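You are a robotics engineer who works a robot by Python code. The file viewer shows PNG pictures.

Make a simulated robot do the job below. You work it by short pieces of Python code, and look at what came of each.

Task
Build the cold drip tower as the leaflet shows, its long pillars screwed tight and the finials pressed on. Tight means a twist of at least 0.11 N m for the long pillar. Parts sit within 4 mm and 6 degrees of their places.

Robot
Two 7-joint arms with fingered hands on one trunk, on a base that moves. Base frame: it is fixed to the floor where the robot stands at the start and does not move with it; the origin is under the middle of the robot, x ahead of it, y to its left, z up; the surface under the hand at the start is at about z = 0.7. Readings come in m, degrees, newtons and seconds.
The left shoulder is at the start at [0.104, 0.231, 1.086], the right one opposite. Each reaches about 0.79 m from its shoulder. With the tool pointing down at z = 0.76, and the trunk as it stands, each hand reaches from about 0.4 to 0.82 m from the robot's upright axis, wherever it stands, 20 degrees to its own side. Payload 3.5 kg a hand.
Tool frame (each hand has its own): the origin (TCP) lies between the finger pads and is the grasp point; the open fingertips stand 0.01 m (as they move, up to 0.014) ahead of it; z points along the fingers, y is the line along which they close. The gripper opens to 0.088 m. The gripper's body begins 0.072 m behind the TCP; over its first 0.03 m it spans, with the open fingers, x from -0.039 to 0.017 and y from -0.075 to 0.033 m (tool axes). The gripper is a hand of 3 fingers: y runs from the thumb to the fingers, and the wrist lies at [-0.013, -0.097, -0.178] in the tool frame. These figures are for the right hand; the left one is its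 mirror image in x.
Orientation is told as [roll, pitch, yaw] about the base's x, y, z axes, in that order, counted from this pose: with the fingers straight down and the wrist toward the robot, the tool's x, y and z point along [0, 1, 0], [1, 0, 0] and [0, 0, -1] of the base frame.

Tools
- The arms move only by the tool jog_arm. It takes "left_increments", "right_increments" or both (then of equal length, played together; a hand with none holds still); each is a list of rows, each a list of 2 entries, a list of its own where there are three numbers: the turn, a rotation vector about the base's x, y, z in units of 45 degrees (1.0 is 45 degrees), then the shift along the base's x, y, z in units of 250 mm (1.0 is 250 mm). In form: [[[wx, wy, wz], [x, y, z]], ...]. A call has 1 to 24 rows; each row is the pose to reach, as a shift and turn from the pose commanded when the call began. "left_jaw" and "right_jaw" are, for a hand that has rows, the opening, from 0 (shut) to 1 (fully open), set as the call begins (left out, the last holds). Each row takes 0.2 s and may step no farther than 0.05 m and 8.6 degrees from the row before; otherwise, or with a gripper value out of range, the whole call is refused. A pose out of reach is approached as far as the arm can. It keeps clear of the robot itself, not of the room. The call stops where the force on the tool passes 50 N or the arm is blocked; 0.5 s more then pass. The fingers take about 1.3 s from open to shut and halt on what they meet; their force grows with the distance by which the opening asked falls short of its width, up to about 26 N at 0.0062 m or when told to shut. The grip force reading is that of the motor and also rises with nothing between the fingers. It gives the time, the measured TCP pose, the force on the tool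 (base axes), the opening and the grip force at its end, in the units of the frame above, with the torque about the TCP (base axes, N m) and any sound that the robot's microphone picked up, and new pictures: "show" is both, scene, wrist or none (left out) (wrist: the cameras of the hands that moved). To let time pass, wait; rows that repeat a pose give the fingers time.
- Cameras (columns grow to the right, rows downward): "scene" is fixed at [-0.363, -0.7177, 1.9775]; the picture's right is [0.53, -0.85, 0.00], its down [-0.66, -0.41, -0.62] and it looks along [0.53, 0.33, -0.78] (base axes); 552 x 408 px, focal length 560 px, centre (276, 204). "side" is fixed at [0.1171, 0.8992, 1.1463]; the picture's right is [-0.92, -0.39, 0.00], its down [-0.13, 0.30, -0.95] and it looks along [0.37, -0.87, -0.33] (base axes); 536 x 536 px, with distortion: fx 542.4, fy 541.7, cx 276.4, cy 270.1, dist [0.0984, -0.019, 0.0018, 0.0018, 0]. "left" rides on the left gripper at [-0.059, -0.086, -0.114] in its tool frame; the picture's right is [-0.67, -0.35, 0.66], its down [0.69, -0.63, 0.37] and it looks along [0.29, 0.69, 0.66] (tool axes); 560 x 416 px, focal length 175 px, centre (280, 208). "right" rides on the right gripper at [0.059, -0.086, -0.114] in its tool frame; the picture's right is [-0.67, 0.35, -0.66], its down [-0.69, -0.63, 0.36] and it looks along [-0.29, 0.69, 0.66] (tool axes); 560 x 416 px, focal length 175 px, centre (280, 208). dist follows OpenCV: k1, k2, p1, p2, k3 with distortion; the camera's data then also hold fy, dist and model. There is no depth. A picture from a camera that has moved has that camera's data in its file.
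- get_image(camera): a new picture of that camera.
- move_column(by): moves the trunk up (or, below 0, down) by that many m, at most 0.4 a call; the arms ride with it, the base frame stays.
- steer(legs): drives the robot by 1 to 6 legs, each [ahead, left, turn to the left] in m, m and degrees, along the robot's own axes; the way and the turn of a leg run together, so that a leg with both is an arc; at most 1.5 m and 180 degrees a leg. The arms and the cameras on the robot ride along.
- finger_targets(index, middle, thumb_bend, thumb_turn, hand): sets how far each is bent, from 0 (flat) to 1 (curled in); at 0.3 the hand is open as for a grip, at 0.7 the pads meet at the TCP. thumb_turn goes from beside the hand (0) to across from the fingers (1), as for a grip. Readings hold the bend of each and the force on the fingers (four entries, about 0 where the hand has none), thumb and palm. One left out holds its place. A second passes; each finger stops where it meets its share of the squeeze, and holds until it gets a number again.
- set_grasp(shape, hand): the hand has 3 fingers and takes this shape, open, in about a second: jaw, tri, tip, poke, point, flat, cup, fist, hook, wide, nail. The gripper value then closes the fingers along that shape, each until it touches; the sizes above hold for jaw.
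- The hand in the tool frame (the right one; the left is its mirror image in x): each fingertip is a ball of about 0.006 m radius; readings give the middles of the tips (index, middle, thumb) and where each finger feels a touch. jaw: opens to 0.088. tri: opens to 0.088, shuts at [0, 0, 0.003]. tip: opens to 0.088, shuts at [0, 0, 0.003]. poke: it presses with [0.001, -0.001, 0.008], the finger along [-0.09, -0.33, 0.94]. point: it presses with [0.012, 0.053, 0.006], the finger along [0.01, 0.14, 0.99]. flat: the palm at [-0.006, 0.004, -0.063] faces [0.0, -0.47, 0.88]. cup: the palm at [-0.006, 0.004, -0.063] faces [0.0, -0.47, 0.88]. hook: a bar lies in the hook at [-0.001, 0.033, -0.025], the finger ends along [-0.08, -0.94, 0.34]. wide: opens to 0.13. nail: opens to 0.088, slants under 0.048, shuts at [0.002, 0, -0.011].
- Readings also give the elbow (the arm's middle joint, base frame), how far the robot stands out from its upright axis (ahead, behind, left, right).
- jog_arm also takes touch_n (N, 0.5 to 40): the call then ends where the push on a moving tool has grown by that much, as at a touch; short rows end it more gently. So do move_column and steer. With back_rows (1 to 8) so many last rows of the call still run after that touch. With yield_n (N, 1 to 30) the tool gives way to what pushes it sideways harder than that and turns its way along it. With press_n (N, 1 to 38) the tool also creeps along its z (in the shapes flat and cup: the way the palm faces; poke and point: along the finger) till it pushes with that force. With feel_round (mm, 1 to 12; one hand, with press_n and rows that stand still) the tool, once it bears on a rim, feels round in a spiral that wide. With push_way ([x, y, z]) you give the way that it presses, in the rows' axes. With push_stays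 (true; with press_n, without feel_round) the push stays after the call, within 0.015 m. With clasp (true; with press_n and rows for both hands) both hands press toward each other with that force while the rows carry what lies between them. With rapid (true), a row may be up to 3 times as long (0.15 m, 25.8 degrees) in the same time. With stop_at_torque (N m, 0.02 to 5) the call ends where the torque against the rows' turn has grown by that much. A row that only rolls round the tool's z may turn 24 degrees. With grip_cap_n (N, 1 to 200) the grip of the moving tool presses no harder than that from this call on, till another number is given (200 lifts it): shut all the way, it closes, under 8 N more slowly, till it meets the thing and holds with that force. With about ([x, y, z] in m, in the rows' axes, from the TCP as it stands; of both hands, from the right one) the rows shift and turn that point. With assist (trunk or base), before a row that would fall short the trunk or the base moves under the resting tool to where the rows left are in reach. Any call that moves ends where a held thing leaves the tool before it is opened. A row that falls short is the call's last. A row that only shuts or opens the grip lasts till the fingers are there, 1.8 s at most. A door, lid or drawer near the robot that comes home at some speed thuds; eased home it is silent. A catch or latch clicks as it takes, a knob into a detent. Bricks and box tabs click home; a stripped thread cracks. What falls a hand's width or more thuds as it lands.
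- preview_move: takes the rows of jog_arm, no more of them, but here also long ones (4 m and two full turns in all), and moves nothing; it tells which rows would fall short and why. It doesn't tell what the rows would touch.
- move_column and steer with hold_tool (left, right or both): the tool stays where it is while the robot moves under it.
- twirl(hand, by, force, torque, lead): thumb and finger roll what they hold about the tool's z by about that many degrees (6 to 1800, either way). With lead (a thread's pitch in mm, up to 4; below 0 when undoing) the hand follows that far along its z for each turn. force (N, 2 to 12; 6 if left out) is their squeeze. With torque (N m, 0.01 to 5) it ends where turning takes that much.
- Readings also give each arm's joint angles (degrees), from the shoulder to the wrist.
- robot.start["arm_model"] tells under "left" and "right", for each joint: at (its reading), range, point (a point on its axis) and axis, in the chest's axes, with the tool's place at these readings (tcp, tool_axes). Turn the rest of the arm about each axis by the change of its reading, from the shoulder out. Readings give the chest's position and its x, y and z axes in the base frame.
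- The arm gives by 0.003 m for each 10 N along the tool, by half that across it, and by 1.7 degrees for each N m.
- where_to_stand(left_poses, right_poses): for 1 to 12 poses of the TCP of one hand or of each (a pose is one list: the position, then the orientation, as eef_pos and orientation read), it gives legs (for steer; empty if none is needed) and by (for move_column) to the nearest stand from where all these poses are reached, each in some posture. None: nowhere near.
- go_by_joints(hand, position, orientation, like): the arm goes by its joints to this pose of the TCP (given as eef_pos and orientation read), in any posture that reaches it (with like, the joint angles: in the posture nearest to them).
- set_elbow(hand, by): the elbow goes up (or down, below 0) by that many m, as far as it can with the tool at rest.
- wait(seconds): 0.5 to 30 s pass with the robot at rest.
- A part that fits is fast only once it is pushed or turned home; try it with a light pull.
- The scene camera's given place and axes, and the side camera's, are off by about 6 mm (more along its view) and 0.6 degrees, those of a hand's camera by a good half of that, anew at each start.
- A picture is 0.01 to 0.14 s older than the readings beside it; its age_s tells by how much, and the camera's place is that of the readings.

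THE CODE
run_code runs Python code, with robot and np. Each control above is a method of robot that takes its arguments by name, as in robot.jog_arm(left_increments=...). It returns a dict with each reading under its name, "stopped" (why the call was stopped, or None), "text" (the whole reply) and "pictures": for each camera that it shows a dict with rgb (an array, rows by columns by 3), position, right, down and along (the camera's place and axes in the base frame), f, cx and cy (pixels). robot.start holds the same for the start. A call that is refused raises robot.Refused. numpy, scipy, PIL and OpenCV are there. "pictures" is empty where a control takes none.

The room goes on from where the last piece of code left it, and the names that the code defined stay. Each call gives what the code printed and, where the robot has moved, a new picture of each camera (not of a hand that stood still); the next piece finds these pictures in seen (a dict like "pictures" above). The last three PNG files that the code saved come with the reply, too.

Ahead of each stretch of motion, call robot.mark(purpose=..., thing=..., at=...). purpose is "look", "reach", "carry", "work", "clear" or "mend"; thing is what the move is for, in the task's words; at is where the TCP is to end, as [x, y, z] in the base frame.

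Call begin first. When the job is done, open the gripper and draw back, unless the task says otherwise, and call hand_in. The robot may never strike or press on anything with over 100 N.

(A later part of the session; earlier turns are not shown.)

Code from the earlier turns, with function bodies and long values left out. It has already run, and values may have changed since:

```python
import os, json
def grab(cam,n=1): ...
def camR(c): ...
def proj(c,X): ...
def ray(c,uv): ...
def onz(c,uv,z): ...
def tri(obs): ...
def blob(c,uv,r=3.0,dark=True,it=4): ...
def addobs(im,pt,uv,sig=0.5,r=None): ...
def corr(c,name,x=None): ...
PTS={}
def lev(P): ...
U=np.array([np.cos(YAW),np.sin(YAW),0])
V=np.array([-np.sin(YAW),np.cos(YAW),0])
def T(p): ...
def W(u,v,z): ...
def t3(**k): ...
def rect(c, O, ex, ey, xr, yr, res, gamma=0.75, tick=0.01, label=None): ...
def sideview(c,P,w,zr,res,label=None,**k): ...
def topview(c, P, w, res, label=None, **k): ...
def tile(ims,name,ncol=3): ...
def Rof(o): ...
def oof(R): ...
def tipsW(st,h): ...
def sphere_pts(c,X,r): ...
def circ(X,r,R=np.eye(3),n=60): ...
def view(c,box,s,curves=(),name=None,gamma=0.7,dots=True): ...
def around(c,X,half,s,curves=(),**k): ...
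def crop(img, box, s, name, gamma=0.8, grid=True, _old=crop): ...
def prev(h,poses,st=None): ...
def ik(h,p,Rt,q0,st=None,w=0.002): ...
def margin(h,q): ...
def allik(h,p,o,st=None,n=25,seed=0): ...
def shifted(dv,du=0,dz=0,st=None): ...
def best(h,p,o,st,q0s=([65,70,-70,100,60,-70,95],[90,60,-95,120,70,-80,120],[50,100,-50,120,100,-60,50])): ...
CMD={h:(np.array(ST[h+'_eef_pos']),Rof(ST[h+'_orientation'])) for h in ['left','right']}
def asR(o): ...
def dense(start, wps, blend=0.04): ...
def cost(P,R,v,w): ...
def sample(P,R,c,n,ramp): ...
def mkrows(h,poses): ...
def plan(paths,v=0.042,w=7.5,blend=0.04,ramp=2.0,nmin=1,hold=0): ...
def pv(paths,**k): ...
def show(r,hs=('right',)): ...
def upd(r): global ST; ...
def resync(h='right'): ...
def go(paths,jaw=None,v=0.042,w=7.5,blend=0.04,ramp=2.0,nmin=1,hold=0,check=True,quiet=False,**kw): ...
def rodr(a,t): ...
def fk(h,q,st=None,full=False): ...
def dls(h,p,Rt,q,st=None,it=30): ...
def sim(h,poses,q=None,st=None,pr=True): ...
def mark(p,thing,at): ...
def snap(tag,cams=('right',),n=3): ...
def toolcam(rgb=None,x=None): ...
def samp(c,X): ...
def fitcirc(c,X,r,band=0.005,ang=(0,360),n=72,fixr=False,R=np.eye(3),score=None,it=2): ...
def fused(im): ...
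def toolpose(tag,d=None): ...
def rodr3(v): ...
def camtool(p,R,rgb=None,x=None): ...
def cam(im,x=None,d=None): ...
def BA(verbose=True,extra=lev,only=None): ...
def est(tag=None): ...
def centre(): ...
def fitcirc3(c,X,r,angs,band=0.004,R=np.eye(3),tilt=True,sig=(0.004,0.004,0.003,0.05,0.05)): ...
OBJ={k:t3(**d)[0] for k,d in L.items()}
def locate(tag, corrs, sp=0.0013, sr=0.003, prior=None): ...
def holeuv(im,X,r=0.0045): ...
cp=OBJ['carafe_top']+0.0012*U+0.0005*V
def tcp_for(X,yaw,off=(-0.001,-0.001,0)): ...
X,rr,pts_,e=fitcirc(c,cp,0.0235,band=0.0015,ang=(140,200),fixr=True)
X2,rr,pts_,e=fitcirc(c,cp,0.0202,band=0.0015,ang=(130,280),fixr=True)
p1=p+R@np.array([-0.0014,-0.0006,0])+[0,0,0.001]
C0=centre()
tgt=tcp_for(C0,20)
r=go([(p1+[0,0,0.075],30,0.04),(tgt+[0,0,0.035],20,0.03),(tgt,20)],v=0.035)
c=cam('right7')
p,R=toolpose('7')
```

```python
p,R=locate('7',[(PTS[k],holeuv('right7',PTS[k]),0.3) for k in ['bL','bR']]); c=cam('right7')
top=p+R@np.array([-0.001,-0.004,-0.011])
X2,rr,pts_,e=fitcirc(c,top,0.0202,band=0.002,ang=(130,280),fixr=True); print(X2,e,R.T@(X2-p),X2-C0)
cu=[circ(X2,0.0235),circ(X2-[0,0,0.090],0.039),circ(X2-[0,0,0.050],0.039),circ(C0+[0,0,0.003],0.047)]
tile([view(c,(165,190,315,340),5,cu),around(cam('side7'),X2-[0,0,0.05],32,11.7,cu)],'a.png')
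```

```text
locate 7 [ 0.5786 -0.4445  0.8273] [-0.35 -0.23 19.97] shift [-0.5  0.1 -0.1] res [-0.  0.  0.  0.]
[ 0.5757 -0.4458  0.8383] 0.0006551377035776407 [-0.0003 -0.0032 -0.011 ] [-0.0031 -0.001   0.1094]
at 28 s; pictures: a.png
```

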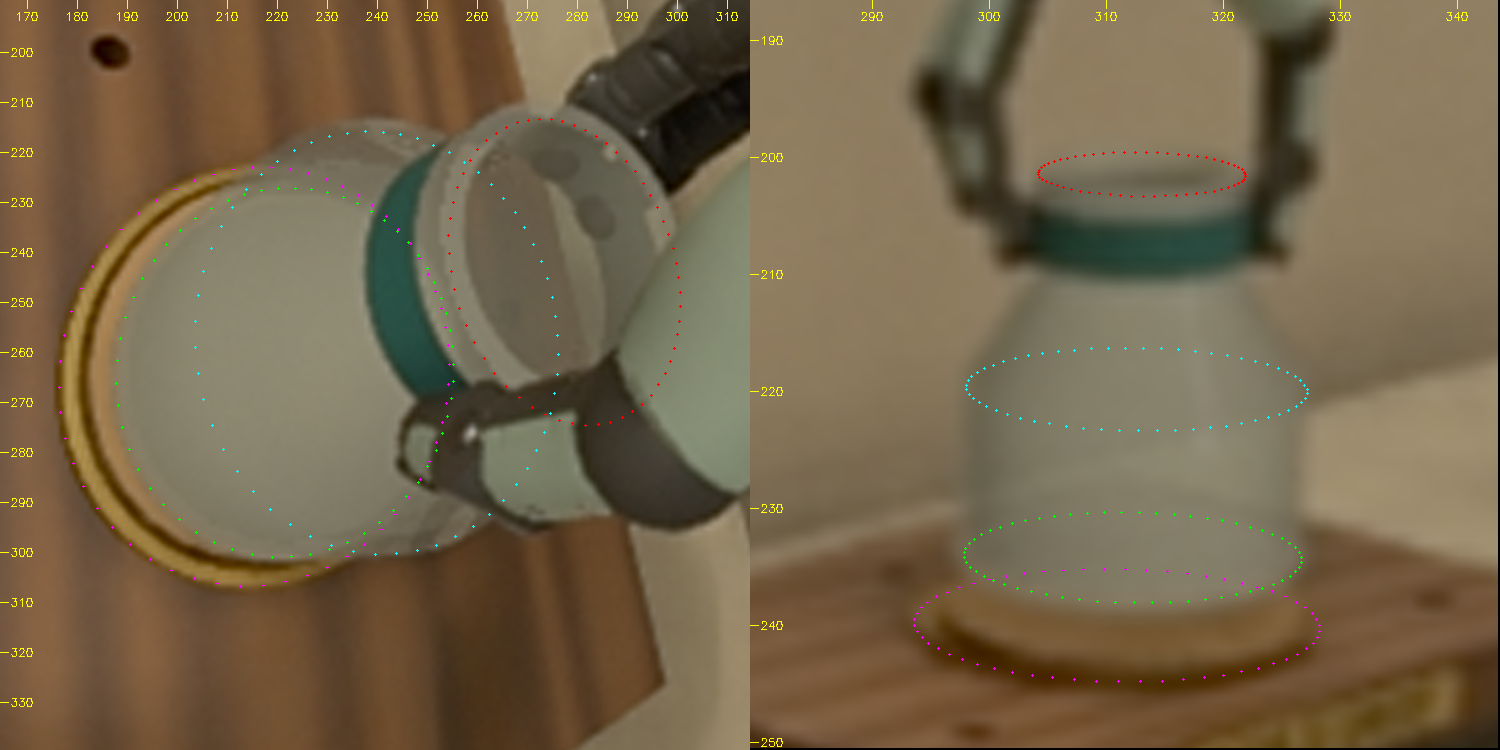

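```python
Rr=CMD['right'][1]; CMD['right']=(p,Rr)
d=np.array([0.0024,-0.0002,0])
mark('carry','carafe',p+d+[0,0,-0.014])
r=go([(p+d+[0,0,-0.006],Rr),(p+d+[0,0,-0.020],Rr)],v=0.003,ramp=0,blend=0.002,touch_n=2.5)
snap('8',('right','side'),2)
p,R=locate('8',[(PTS[k],holeuv('right8',PTS[k]),0.3) for k in ['bL','bR']]); c=cam('right8')
X2=C0+[0,0,0.095]
cu=[circ(X2,0.0235),circ(X2-[0,0,0.090],0.040),circ(X2-[0,0,0.050],0.040),circ(C0+[0,0,0.003],0.047)]
tile([view(c,(165,190,315,340),5,cu),around(cam('side8'),X2-[0,0,0.05],32,11.7,cu)],'a.png')
```

```text
t 29.2 stopped: stopped in row 5 (right hand): the force on the tool changed by as much as was asked; the commanded pose now lies on the row's line, as far along as the tool got
right pos [0.5828, -0.4465, 0.8182] T [ 0.713  -0.1752  0.8182] ori [-0.4, -0.3, 19.9] | cmd [ 0.5828 -0.4465  0.8182] [-0.4 -0.3 19.9]
  F [-0.4, 0.4, -2.0] M [0.02, -0.02, -0.01] open 0.0388 grip 14.6 ff [9.4, 4.5, 0.0, 0.1, 13.9, 0.0] bend [0.53, 0.55, 0.52, 1.0]
  tips [[0.0041, 0.0239, 0.0027], [-0.0095, 0.0222, 0.003], [-0.0005, -0.0312, 0.0021]] q [67.4, 89.2, -70.8, 85.0, 116.7, -39.1, -4.7] elbow [0.2241, -0.5122, 1.0923]
  > right_touch: [[0.0043, 0.0209, 0.0035], [-0.0077, 0.0193, 0.0037], [-0.0012, -0.0273, 0.0022]]
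  > right joints allow a turn about the tool's z of: [10.0, -70.0]
  > stopped in row 5 (right hand): the force on the tool changed by as much as was asked; the commanded pose now lies on the row's line, as far along as the tool got
locate 8 [ 0.5817 -0.4455  0.8181] [-0.32 -0.28 20.02] shift [-0.7  0.5 -0.3] res [-0.1  0.   0.  -0. ]
at 29 s; pictures: scene, right, side, a.png
```

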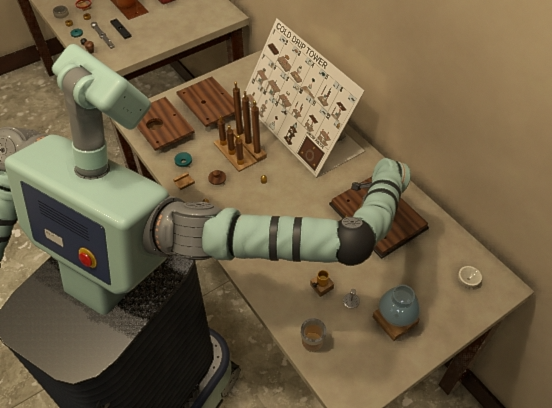

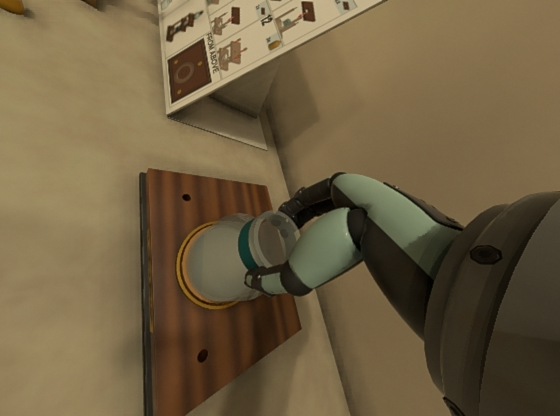

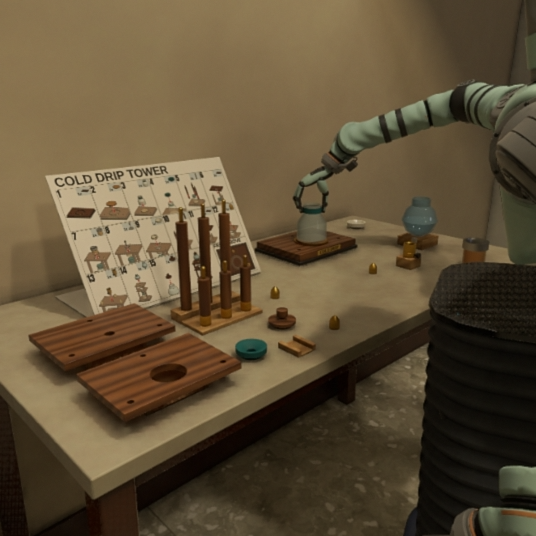

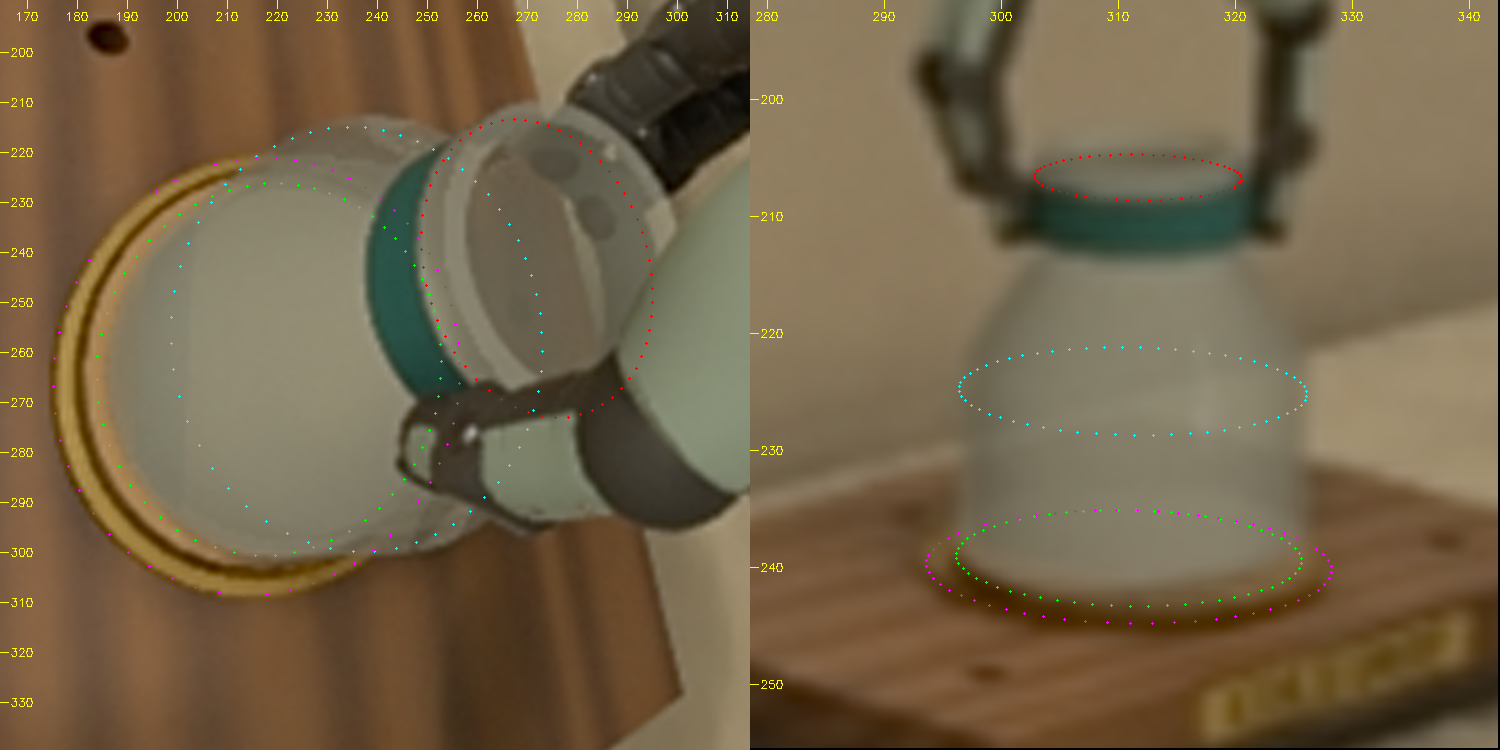

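```python
Rr=asR(20); CMD['right']=(p,Rof([-0.0,0,20]))
r=go([(p+[0,0,-0.010],Rr)],v=0.003,ramp=0,touch_n=4.5)
snap('9',('right','side'),2)
p,R=locate('9',[(PTS[k],holeuv('right9',PTS[k]),0.3) for k in ['bL','bR']]); c=cam('right9')
tile([view(c,(165,190,315,340),5,cu),around(cam('side9'),X2-[0,0,0.05],32,11.7,cu)],'a.png')
```

```text
t 30.2 stopped: stopped in row 3 (right hand): the force on the tool changed by as much as was asked; the commanded pose now lies on the row's line, as far along as the tool got
right pos [0.5826, -0.446, 0.8178] T [ 0.7126 -0.1748  0.8178] ori [-0.4, -0.3, 19.9] | cmd [ 0.5826 -0.446   0.8178] [-0.4 -0.3 19.9]
  F [0.1, 0.3, 0.2] M [-0.03, 0.03, 0.0] open 0.039 grip 13.8 ff [9.0, 4.9, 0.0, 0.0, 14.0, 0.1] bend [0.54, 0.55, 0.52, 1.0]
  tips [[0.0041, 0.0239, 0.0027], [-0.009, 0.0217, 0.0033], [-0.0005, -0.0312, 0.0021]] q [67.3, 89.1, -70.7, 85.0, 116.6, -39.1, -4.6] elbow [0.2212, -0.5127, 1.0904]
  > right_touch: [[0.0048, 0.0214, 0.003], [-0.0079, 0.0189, 0.0031], [0.0001, -0.0278, 0.0025]]
  > right joints allow a turn about the tool's z of: [10.0, -70.0]
  > stopped in row 3 (right hand): the force on the tool changed by as much as was asked; the commanded pose now lies on the row's line, as far along as the tool got
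locate 9 [ 0.5816 -0.4451  0.8176] [-0.34 -0.28 20.03] shift [-0.6  0.4 -0.3] res [-0.1  0.   0.  -0. ]
at 30 s; pictures: scene, side, a.png
```

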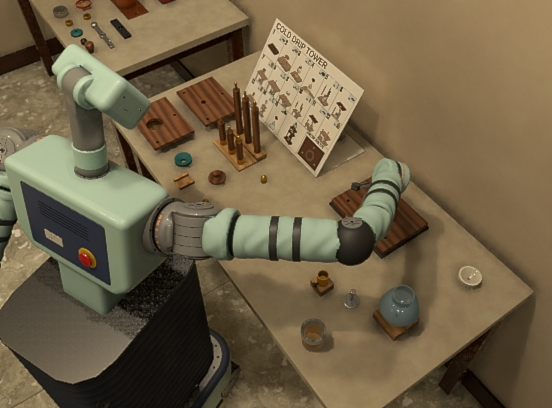

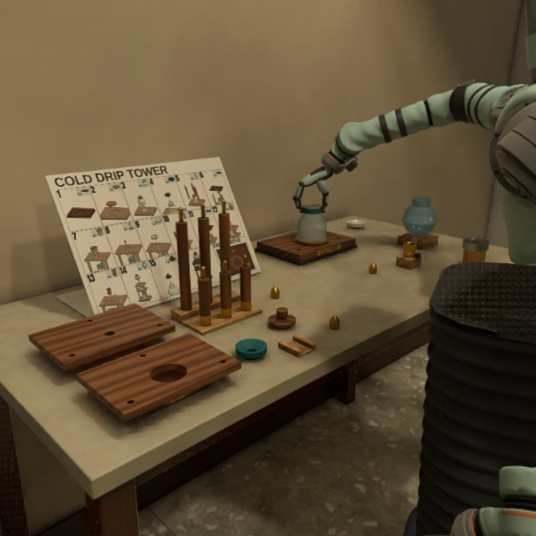

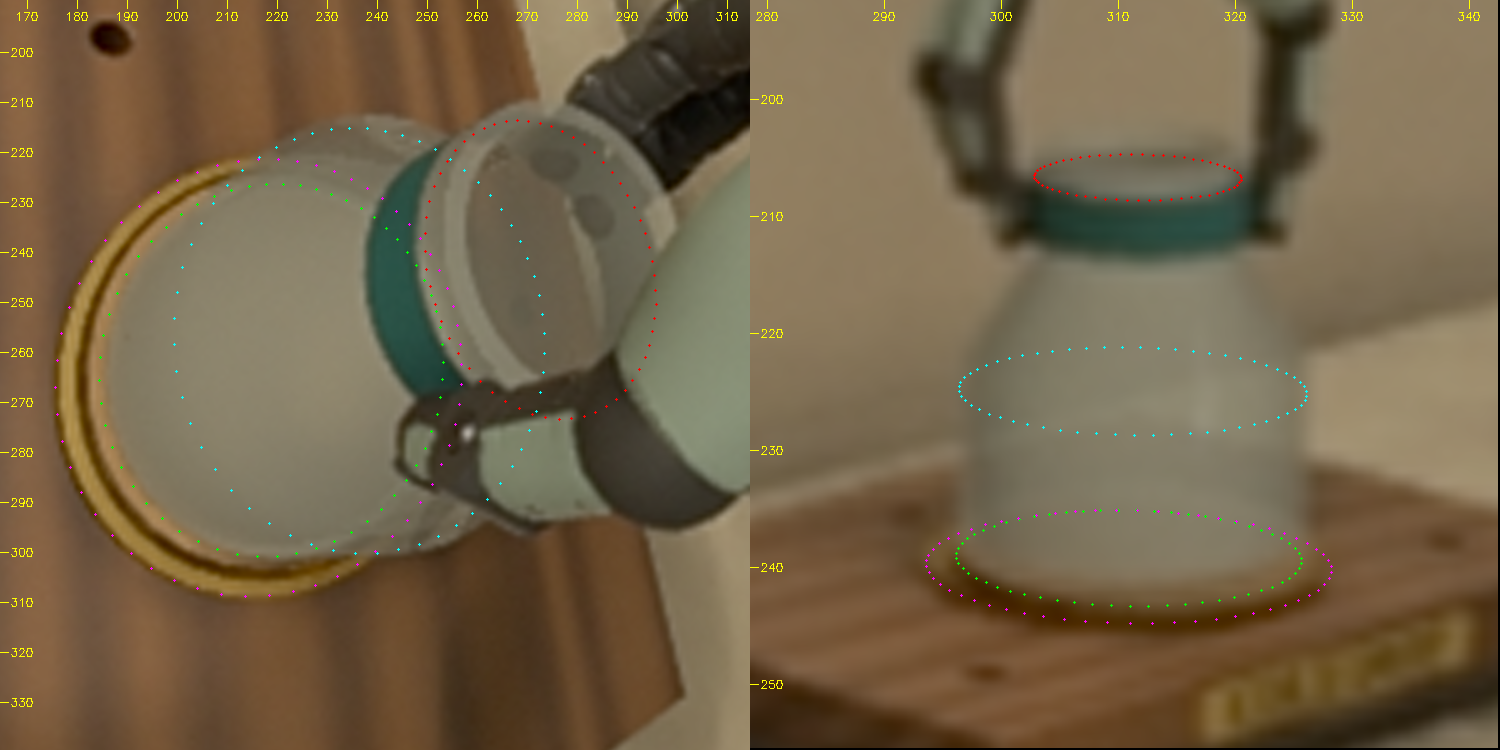

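```python
c6=cam('right6'); tl=OBJ['teal'].copy()
X,rr,pts_,e=fitcirc(c6,[*tl[:2],0.716],0.0265,band=0.004,ang=(-20,160)); print(X,rr,e)
X,rr,pts_,e=fitcirc(cam('scene1'),[*tl[:2],0.716],0.0265,band=0.004,ang=(-60,120),fixr=True); print(X,rr,e)
X,rr,pts_,e=fitcirc(cam('left0'),[*tl[:2],0.716],0.0265,band=0.004,ang=(90,330),fixr=True); print(X,rr,e)
tl=np.array([0.478,0.150,0.716])
CMD['right']=(p,R)
g=tcp_for(tl,35,(-0.001,-0.002,0)); g[2]=0.735
path=[(p+[0,0,0.075],20,0.03),([0.46,-0.05,0.88],32,0.1),(g+[0,0,0.06],35,0.04),(g,35)]
pv({'right':path+[(g-[0,0,0.02],35)]})
```

```text
[0.4779 0.1512 0.716 ] 0.02651920490217108 0.0003948226147603203
[0.4777 0.1514 0.716 ] 0.0265 0.00038769878960379436
[0.4756 0.1465 0.716 ] 0.0265 0.00044963674495265143
21 rows: every row is in reach
right fingertips at the last pose, as now bent (base frame): [[0.495, 0.169, 0.711], [0.502, 0.156, 0.711], [0.453, 0.133, 0.712]]
at 30 s; pictures: scene, side
```

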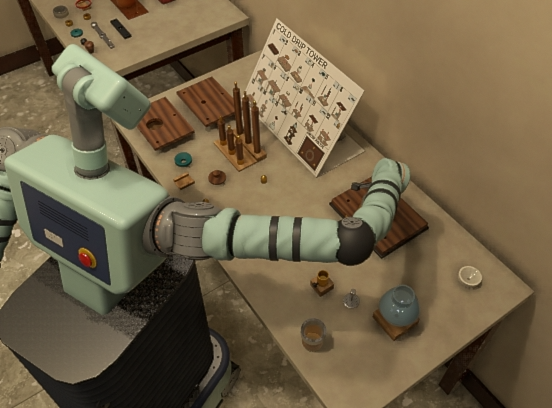

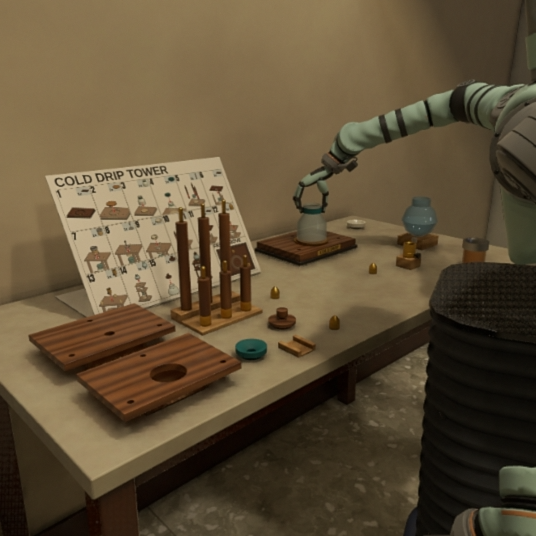

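```python
mark('clear','carafe',p+[0,0,0.075])
r=upd(robot.set_grasp(shape='jaw',hand='right')); show(r)
tl=np.array([0.4778,0.1512,0.716])
g=tcp_for(tl,35,(-0.001,-0.002,0)); g[2]=0.735
mark('reach','teal carafe lid',g-[0,0,0.02])
path=[(p+[0,0,0.075],20,0.03),([0.46,-0.05,0.88],32,0.1),(g+[0,0,0.06],35,0.04),(g,35)]
r=go(path,jaw=0.82)
snap('10',('right','side','scene'),3); c=cam('right10'); p,R=toolpose('10'); print(p,oof(R))
X,rr,pts_,e=fitcirc(c,tl,0.0265,band=0.004,ang=(30,200),fixr=True); print(X,rr,e,R.T@(X-p))
X2=C0+[0,0,0.097]
cu=[circ(X2,0.0235),circ(X2-[0,0,0.091],0.040),circ(X2-[0,0,0.050],0.040),circ(C0+[0,0,0.003],0.047)]
tile([around(c,X,60,5,[circ(X,0.0265),pts_]),around(cam('side10'),X2-[0,0,0.05],30,10,cu),around(cam('scene10'),X2-[0,0,0.05],30,10,cu)],'a.png')
```

```text
t 31.1 stopped: None
right pos [0.5821, -0.4446, 0.8176] T [ 0.7116 -0.1738  0.8176] ori [-0.4, -0.3, 19.9] | cmd [ 0.5816 -0.4451  0.8176] [-0.3 -0.3 20. ]
  F [0.0, -0.6, -0.2] M [0.03, -0.01, 0.01] open 0.082 grip 0.0 ff [0.1, 0.0, 0.0, 0.0, 0.1, 0.0] bend [0.33, 0.33, 0.33, 0.98]
  tips [[0.0042, 0.0447, 0.0043], [-0.0091, 0.0455, 0.0046], [0.0003, -0.0467, 0.0014]] q [67.3, 89.1, -70.7, 85.0, 116.5, -39.0, -4.6] elbow [0.2209, -0.5129, 1.0901]
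t 36.3 stopped: None
right pos [0.478, 0.1503, 0.7356] T [0.3776 0.3294 0.7356] ori [0.4, 0.3, 35.0] | cmd [0.4789 0.1532 0.735 ] [ 0.  0. 35.]
  F [-0.1, 0.8, -0.7] M [0.01, -0.01, -0.02] open 0.0714 grip 0.0 ff [0.1, 0.0, 0.0, 0.1, 0.1, 0.0] bend [0.38, 0.37, 0.38, 0.98]
  tips [[0.005, 0.0404, 0.0029], [-0.009, 0.0419, 0.0029], [0.0003, -0.0424, 0.0032]] q [86.3, 13.8, -84.2, 85.8, 57.5, -71.7, 89.1] elbow [0.386, -0.1953, 0.9795]
  > right joints allow a turn about the tool's z of: [80.0, -100.0]
[0.4788 0.1517 0.7343] [ 0.4498  0.2482 35.0305]
[0.479  0.1514 0.716 ] 0.0265 0.00029990153417141716 [-0.0005 -0.      0.0183]
at 36 s; pictures: scene, right, side, a.png
```

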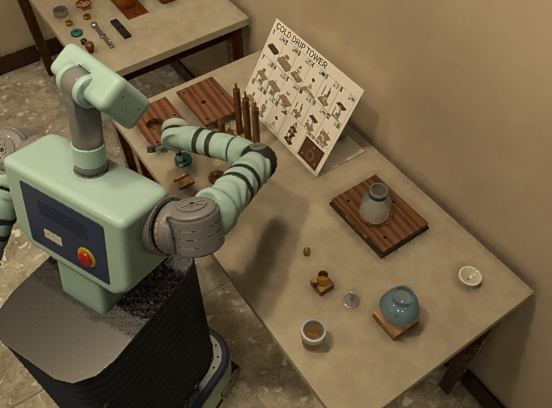

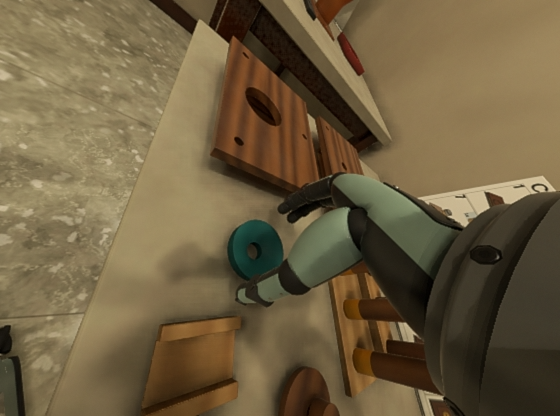

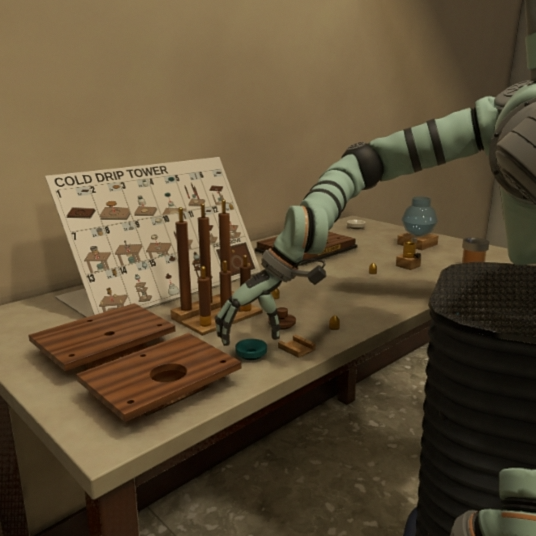

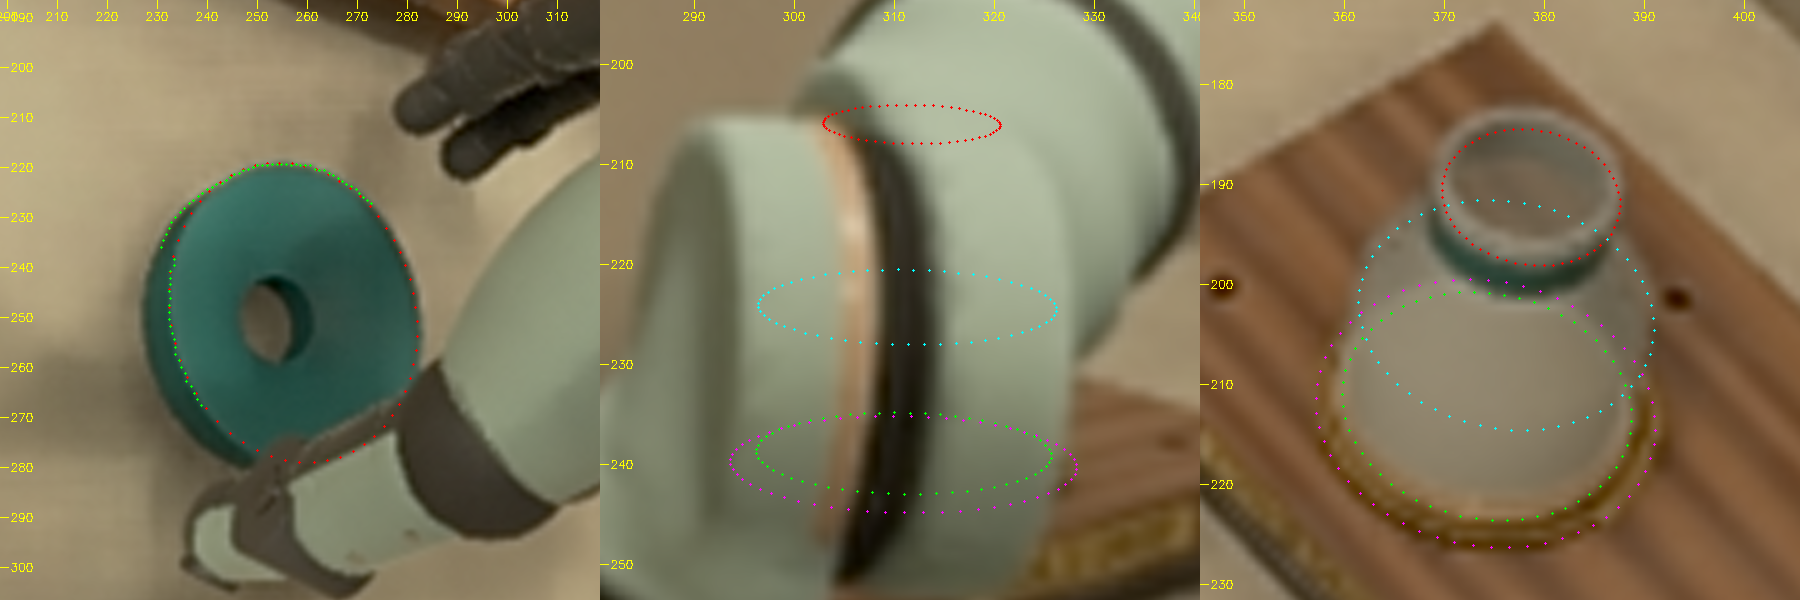

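```python
ims=[]
for z in [0.826,0.829]:
    for im in ['right9','scene10']:
        ims.append(topview(cam(im),[*C0[:2],z],0.035,0.00017,f'{im} {z}',tick=0.005))
ims.append(sideview(cam('side9'),C0,0.035,(0.78,0.85),0.00017,tick=0.005))
ims.append(topview(cam('scene10'),[*C0[:2],0.735],0.05,0.00025,tick=0.01))
tile(ims,'a.png',3)
print(sorted(os.listdir('pics'))[-40:])
```

```text
['170_right.json', '170_right.png', '170_scene.json', '170_scene.png', '170_side.json', '170_side.png', '172_left.json', '172_left.png', '172_right.json', '172_right.png', '172_scene.json', '172_scene.png', '172_side.json', '172_side.png', '176_right.json', '176_right.png', '177_right.json', '177_right.png', '178_right.json', '178_right.png', '179_side.json', '179_side.png', '180_side.json', '180_side.png', '181_side.json', '181_side.png', '182_scene.json', '182_scene.png', '183_scene.json', '183_scene.png', '184_scene.json', '184_scene.png', '185_left.json', '185_left.png', '185_right.json', '185_right.png', '185_scene.json', '185_scene.png', '185_side.json', '185_side.png']
at 36 s; pictures: a.png
```

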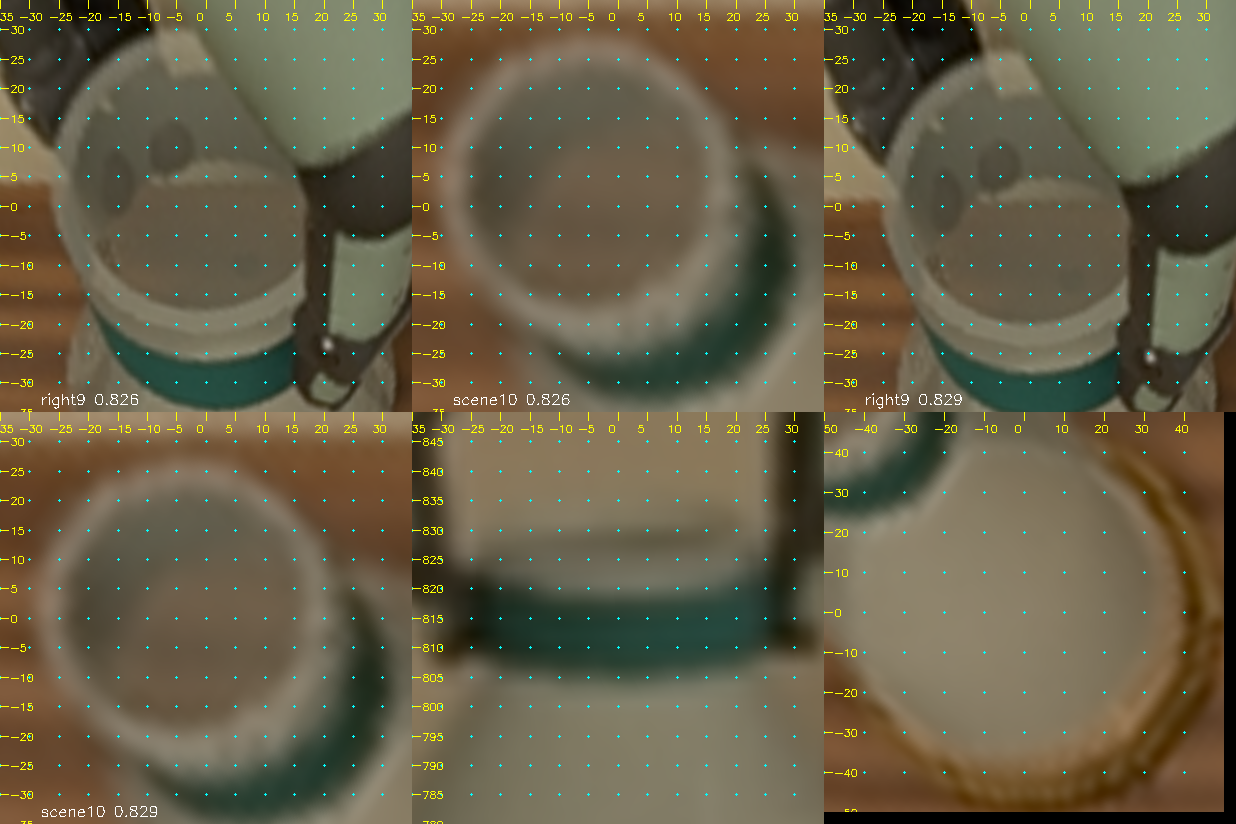

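```python
c=cam('right2'); Xm=np.array([0.3316,-0.2507,0.7056])
a=view(c,(212,215,262,295),9,[circ(Xm,0.042,n=200),circ(Xm-[0,0,0.004],0.042,n=200),circ(Xm-[0,0,0.008],0.042,n=200)])
c=cam('right5')
Xa,Ra,e=fitcirc3(c,C0+[0,0,0.006],0.042,np.r_[np.arange(40,240,4)],band=0.0012,sig=(0.004,0.004,0.004,0.03,0.03)); print(Xa,Xa-C0,Ra[:,2],e)
b=view(c,(198,190,298,320),7,[circ(C0,0.047,n=200),circ(C0+[0,0,0.003],0.047,n=200),circ(Xa,0.042,Ra,n=200)])
b2=view(c,(198,190,298,320),7,[])
tile([a,b,b2],'a.png')
c=cam('right3')
view(c,(195,195,300,325),8,[circ(C0,0.047,n=200),circ(C0+[0,0,0.003],0.047,n=200),circ(C0+[0,0,0.003],0.0435,n=200)],name='b.png')
```

```text
[ 0.5793 -0.4444  0.7346] [0.0006 0.0004 0.0057] [ 0.0006 -0.0203  0.9998] 0.00011435646357770349
at 36 s; pictures: b.png
```

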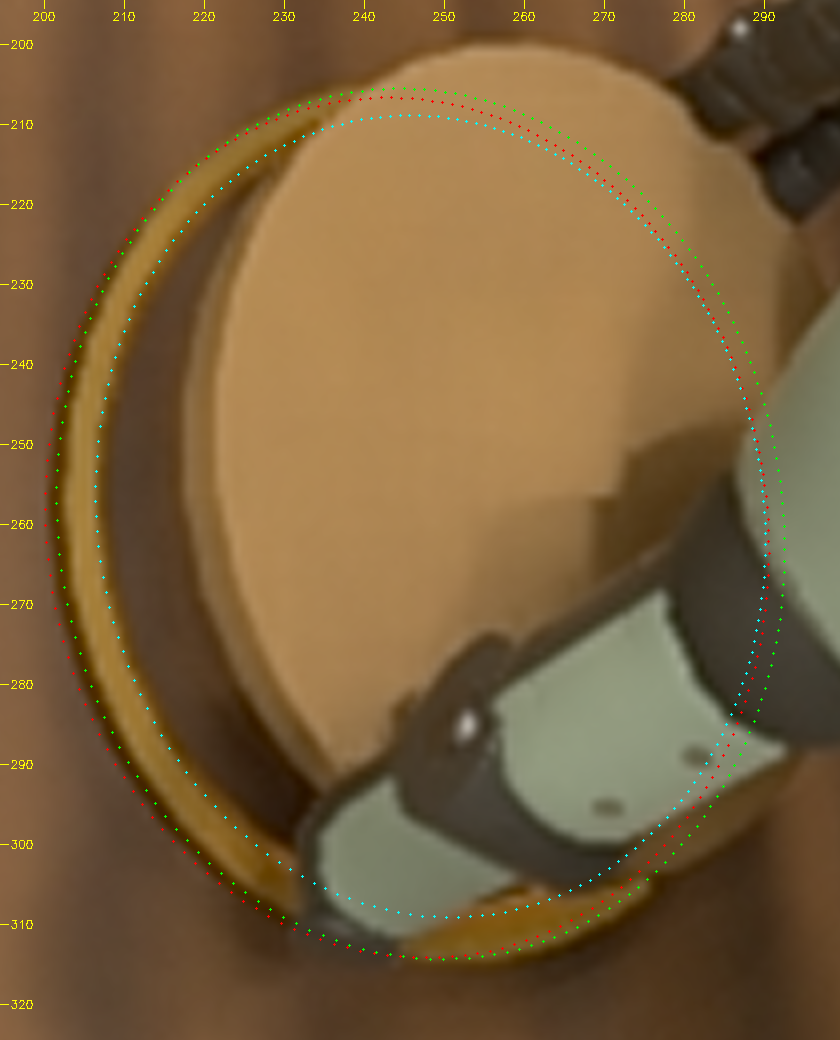

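View /workdir/runs/start0/a.png

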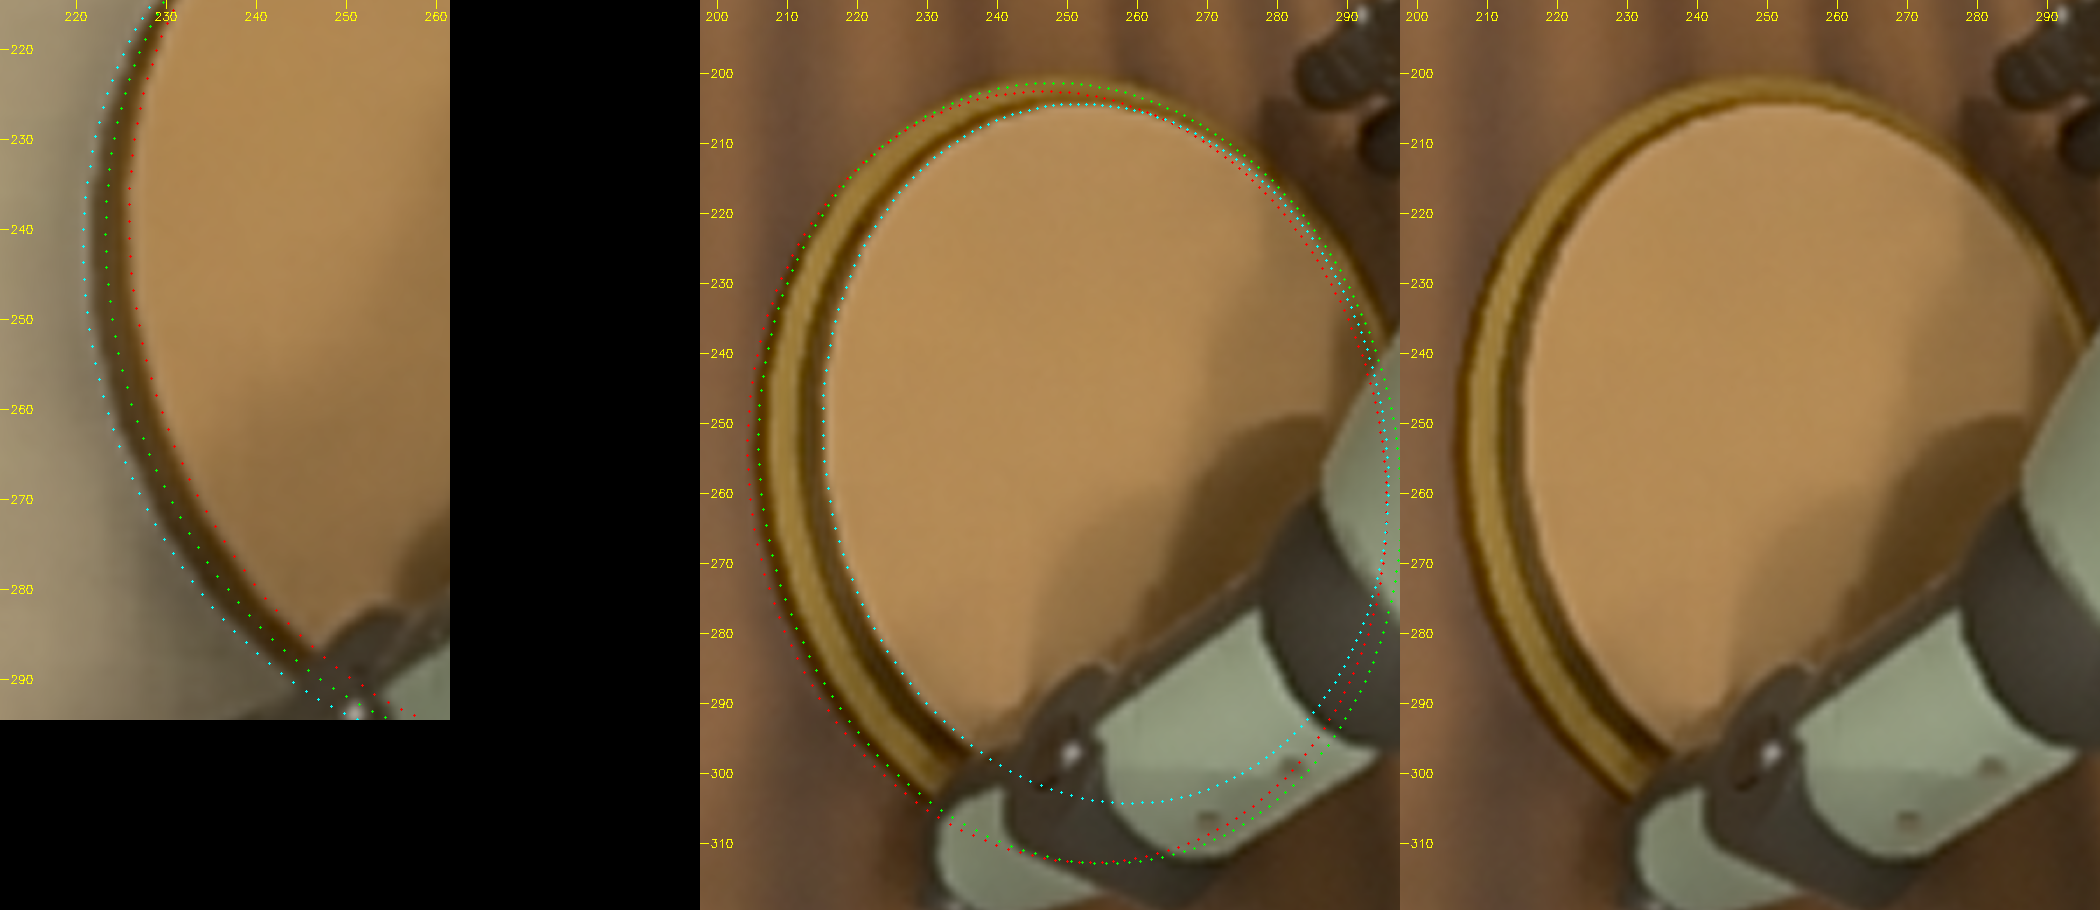

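```python
def grip(jaw=0.0,cap=None,quiet=False):
    kw={} if cap is None else {'grip_cap_n':cap}
    r=upd(robot.jog_arm(right_increments=[[[0,0,0],[0,0,0]]],right_jaw=jaw,**kw))
    if not quiet: show(r)
    return r
p,R=toolpose('10'); CMD['right']=(p,R)
g=tcp_for([0.479,0.1514,0],35,(-0.001,-0.0025,0)); g[2]=0.715
r=go([(g,35)],v=0.012,ramp=1)
r=grip(0,10)
snap('11',('right','side'),2); c=cam('right11'); p,R=toolpose('11'); print(p,oof(R))
X,rr,pts_,e=fitcirc(c,[0.479,0.1514,0.716],0.0265,band=0.003,ang=(60,200),fixr=True); print(X,rr,e,R.T@(X-p))
tile([around(c,X,60,5,[circ(X,0.0265),pts_]),sideview(cam('side11'),X,0.06,(0.68,0.8),0.0002)],'a.png')
```

```text
t 37.2 stopped: None
right pos [0.48, 0.1545, 0.7139] T [0.3777 0.3341 0.7139] ori [-0.2, 0.0, 34.9] | cmd [0.4805 0.1537 0.715 ] [ 0.  0. 35.]
  F [0.5, -0.1, 0.0] M [0.02, 0.0, 0.0] open 0.0714 grip 0.0 ff [0.1, 0.0, 0.1, 0.0, 0.0, 0.1] bend [0.38, 0.37, 0.38, 0.98]
  tips [[0.005, 0.0404, 0.0029], [-0.009, 0.0419, 0.0029], [0.0003, -0.0424, 0.0032]] q [84.5, 11.9, -85.2, 82.8, 54.5, -69.9, 88.5] elbow [0.3828, -0.188, 0.9692]
  > right joints allow a turn about the tool's z of: [70.0, -40.0]
t 38.7 stopped: None
right pos [0.48, 0.1544, 0.7141] T [0.3777 0.334  0.7141] ori [-0.2, -0.1, 34.9] | cmd [0.4805 0.1537 0.715 ] [ 0.  0. 35.]
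  F [0.3, 0.2, 0.5] M [0.03, -0.01, 0.0] open 0.0476 grip 9.6 ff [2.4, 1.6, 0.0, 0.0, 4.3, 0.0] bend [0.5, 0.5, 0.47, 0.99]
  tips [[0.0046, 0.0271, 0.0028], [-0.009, 0.028, 0.0042], [-0.0002, -0.0324, 0.0034]] q [84.5, 12.0, -85.2, 82.8, 54.5, -70.0, 88.6] elbow [0.3828, -0.188, 0.9692]
  > left_mean force: [-0.14, 0.07, -0.14]
  > right_mean force: [0.09, -0.22, 0.01]
  > right_touch: [[0.0022, 0.0238, 0.0027], [-0.0084, 0.0239, 0.0046], [0.0001, -0.0277, 0.0033]]
  > right joints allow a turn about the tool's z of: [70.0, -40.0]
[0.4797 0.1544 0.7138] [-0.16   -0.0606 34.9315]
[0.479  0.1514 0.716 ] 0.0265 0.00017937245231419187 [-0.0021 -0.0023 -0.0022]
at 39 s; pictures: scene, right, side, a.png
```

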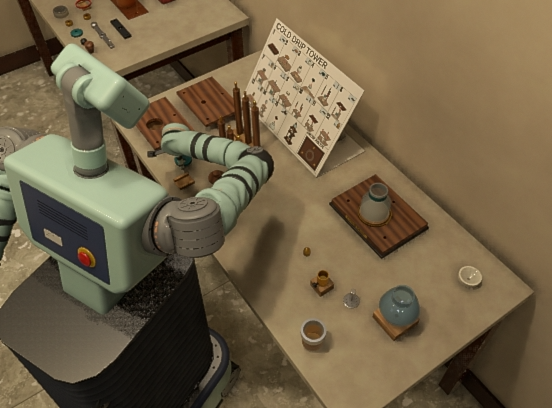

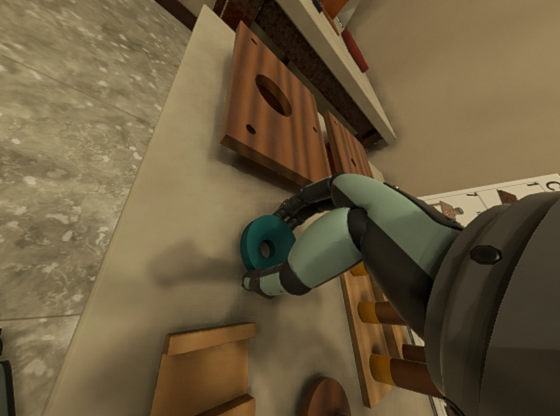

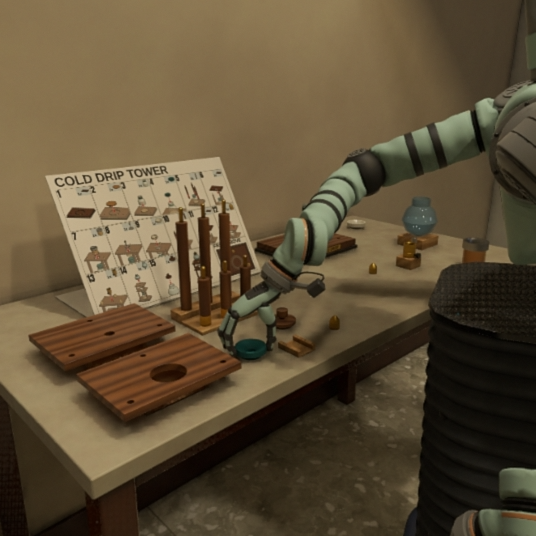

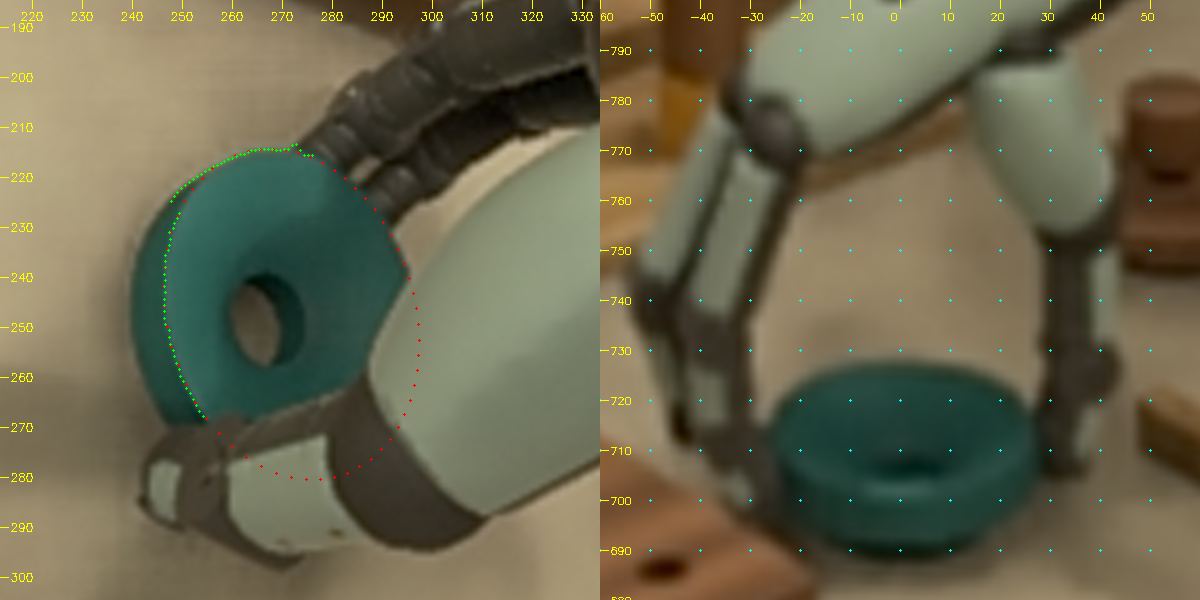

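```python
lid_t=R.T@(X-p)
CMD['right']=(p,R)
mouth=C0+0.001*U+0.0015*V; mouth[2]=0.830
tgt=tcp_for(mouth,15,(lid_t[0],lid_t[1],0)); tgt[2]=0.856
mark('carry','teal carafe lid',tgt-[0,0,0.02])
r=go([(p+[0,0,0.07],35,0.04),([0.455,0.0,0.875],30,0.1),(tgt+[0,0,0.035],15,0.035),(tgt,15)])
snap('12',('right','side'),3)
p,R=locate('12',[(PTS[k],holeuv('right12',PTS[k]),0.3) for k in ['bL','bR']]); c=cam('right12')
X,rr,pts_,e=fitcirc(c,p+R@lid_t,0.0265,band=0.002,ang=(60,200),fixr=True); print(X,rr,e,R.T@(X-p),X-C0)
cu=[circ(X,0.0265),circ(mouth,0.0248),circ(mouth-[0,0,0.0055],0.025),circ(mouth-[0,0,0.020],0.025)]
tile([around(c,X-[0,0,0.02],60,6,cu),around(cam('side12'),X-[0,0,0.02],24,15,cu)],'a.png')
```

```text
t 43.9 stopped: None
right pos [0.5838, -0.442, 0.8558] T [ 0.7121 -0.1707  0.8558] ori [-0.2, 0.0, 14.9] | cmd [ 0.5819 -0.4412  0.856 ] [ 0.  0. 15.]
  F [0.6, 0.9, 0.4] M [0.01, -0.01, 0.0] open 0.0446 grip 10.0 ff [5.9, 3.8, 0.0, 0.1, 9.4, 0.1] bend [0.51, 0.5, 0.49, 1.0]
  tips [[0.0055, 0.0273, 0.0034], [-0.0094, 0.0282, 0.0033], [-0.0002, -0.032, 0.0025]] q [69.0, 91.0, -67.8, 88.0, 110.6, -44.0, 9.1] elbow [0.2168, -0.5136, 1.1064]
  > right_touch: [[0.0036, 0.0235, 0.0025], [-0.0095, 0.0238, 0.003], [-0.0005, -0.0287, 0.0031]]
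  > right joints allow a turn about the tool's z of: [120.0, -80.0]
locate 12 [ 0.5838 -0.4418  0.856 ] [-0.12 -0.02 14.93] shift [-0.2 -0.3  0.3] res [-0. -0.  0.  0.]
[ 0.5831 -0.4452  0.8582] 0.0265 0.00010952154008690533 [-0.003  -0.0016 -0.0022] [ 0.0043 -0.0004  0.1293]
at 44 s; pictures: scene, right, side, a.png
```

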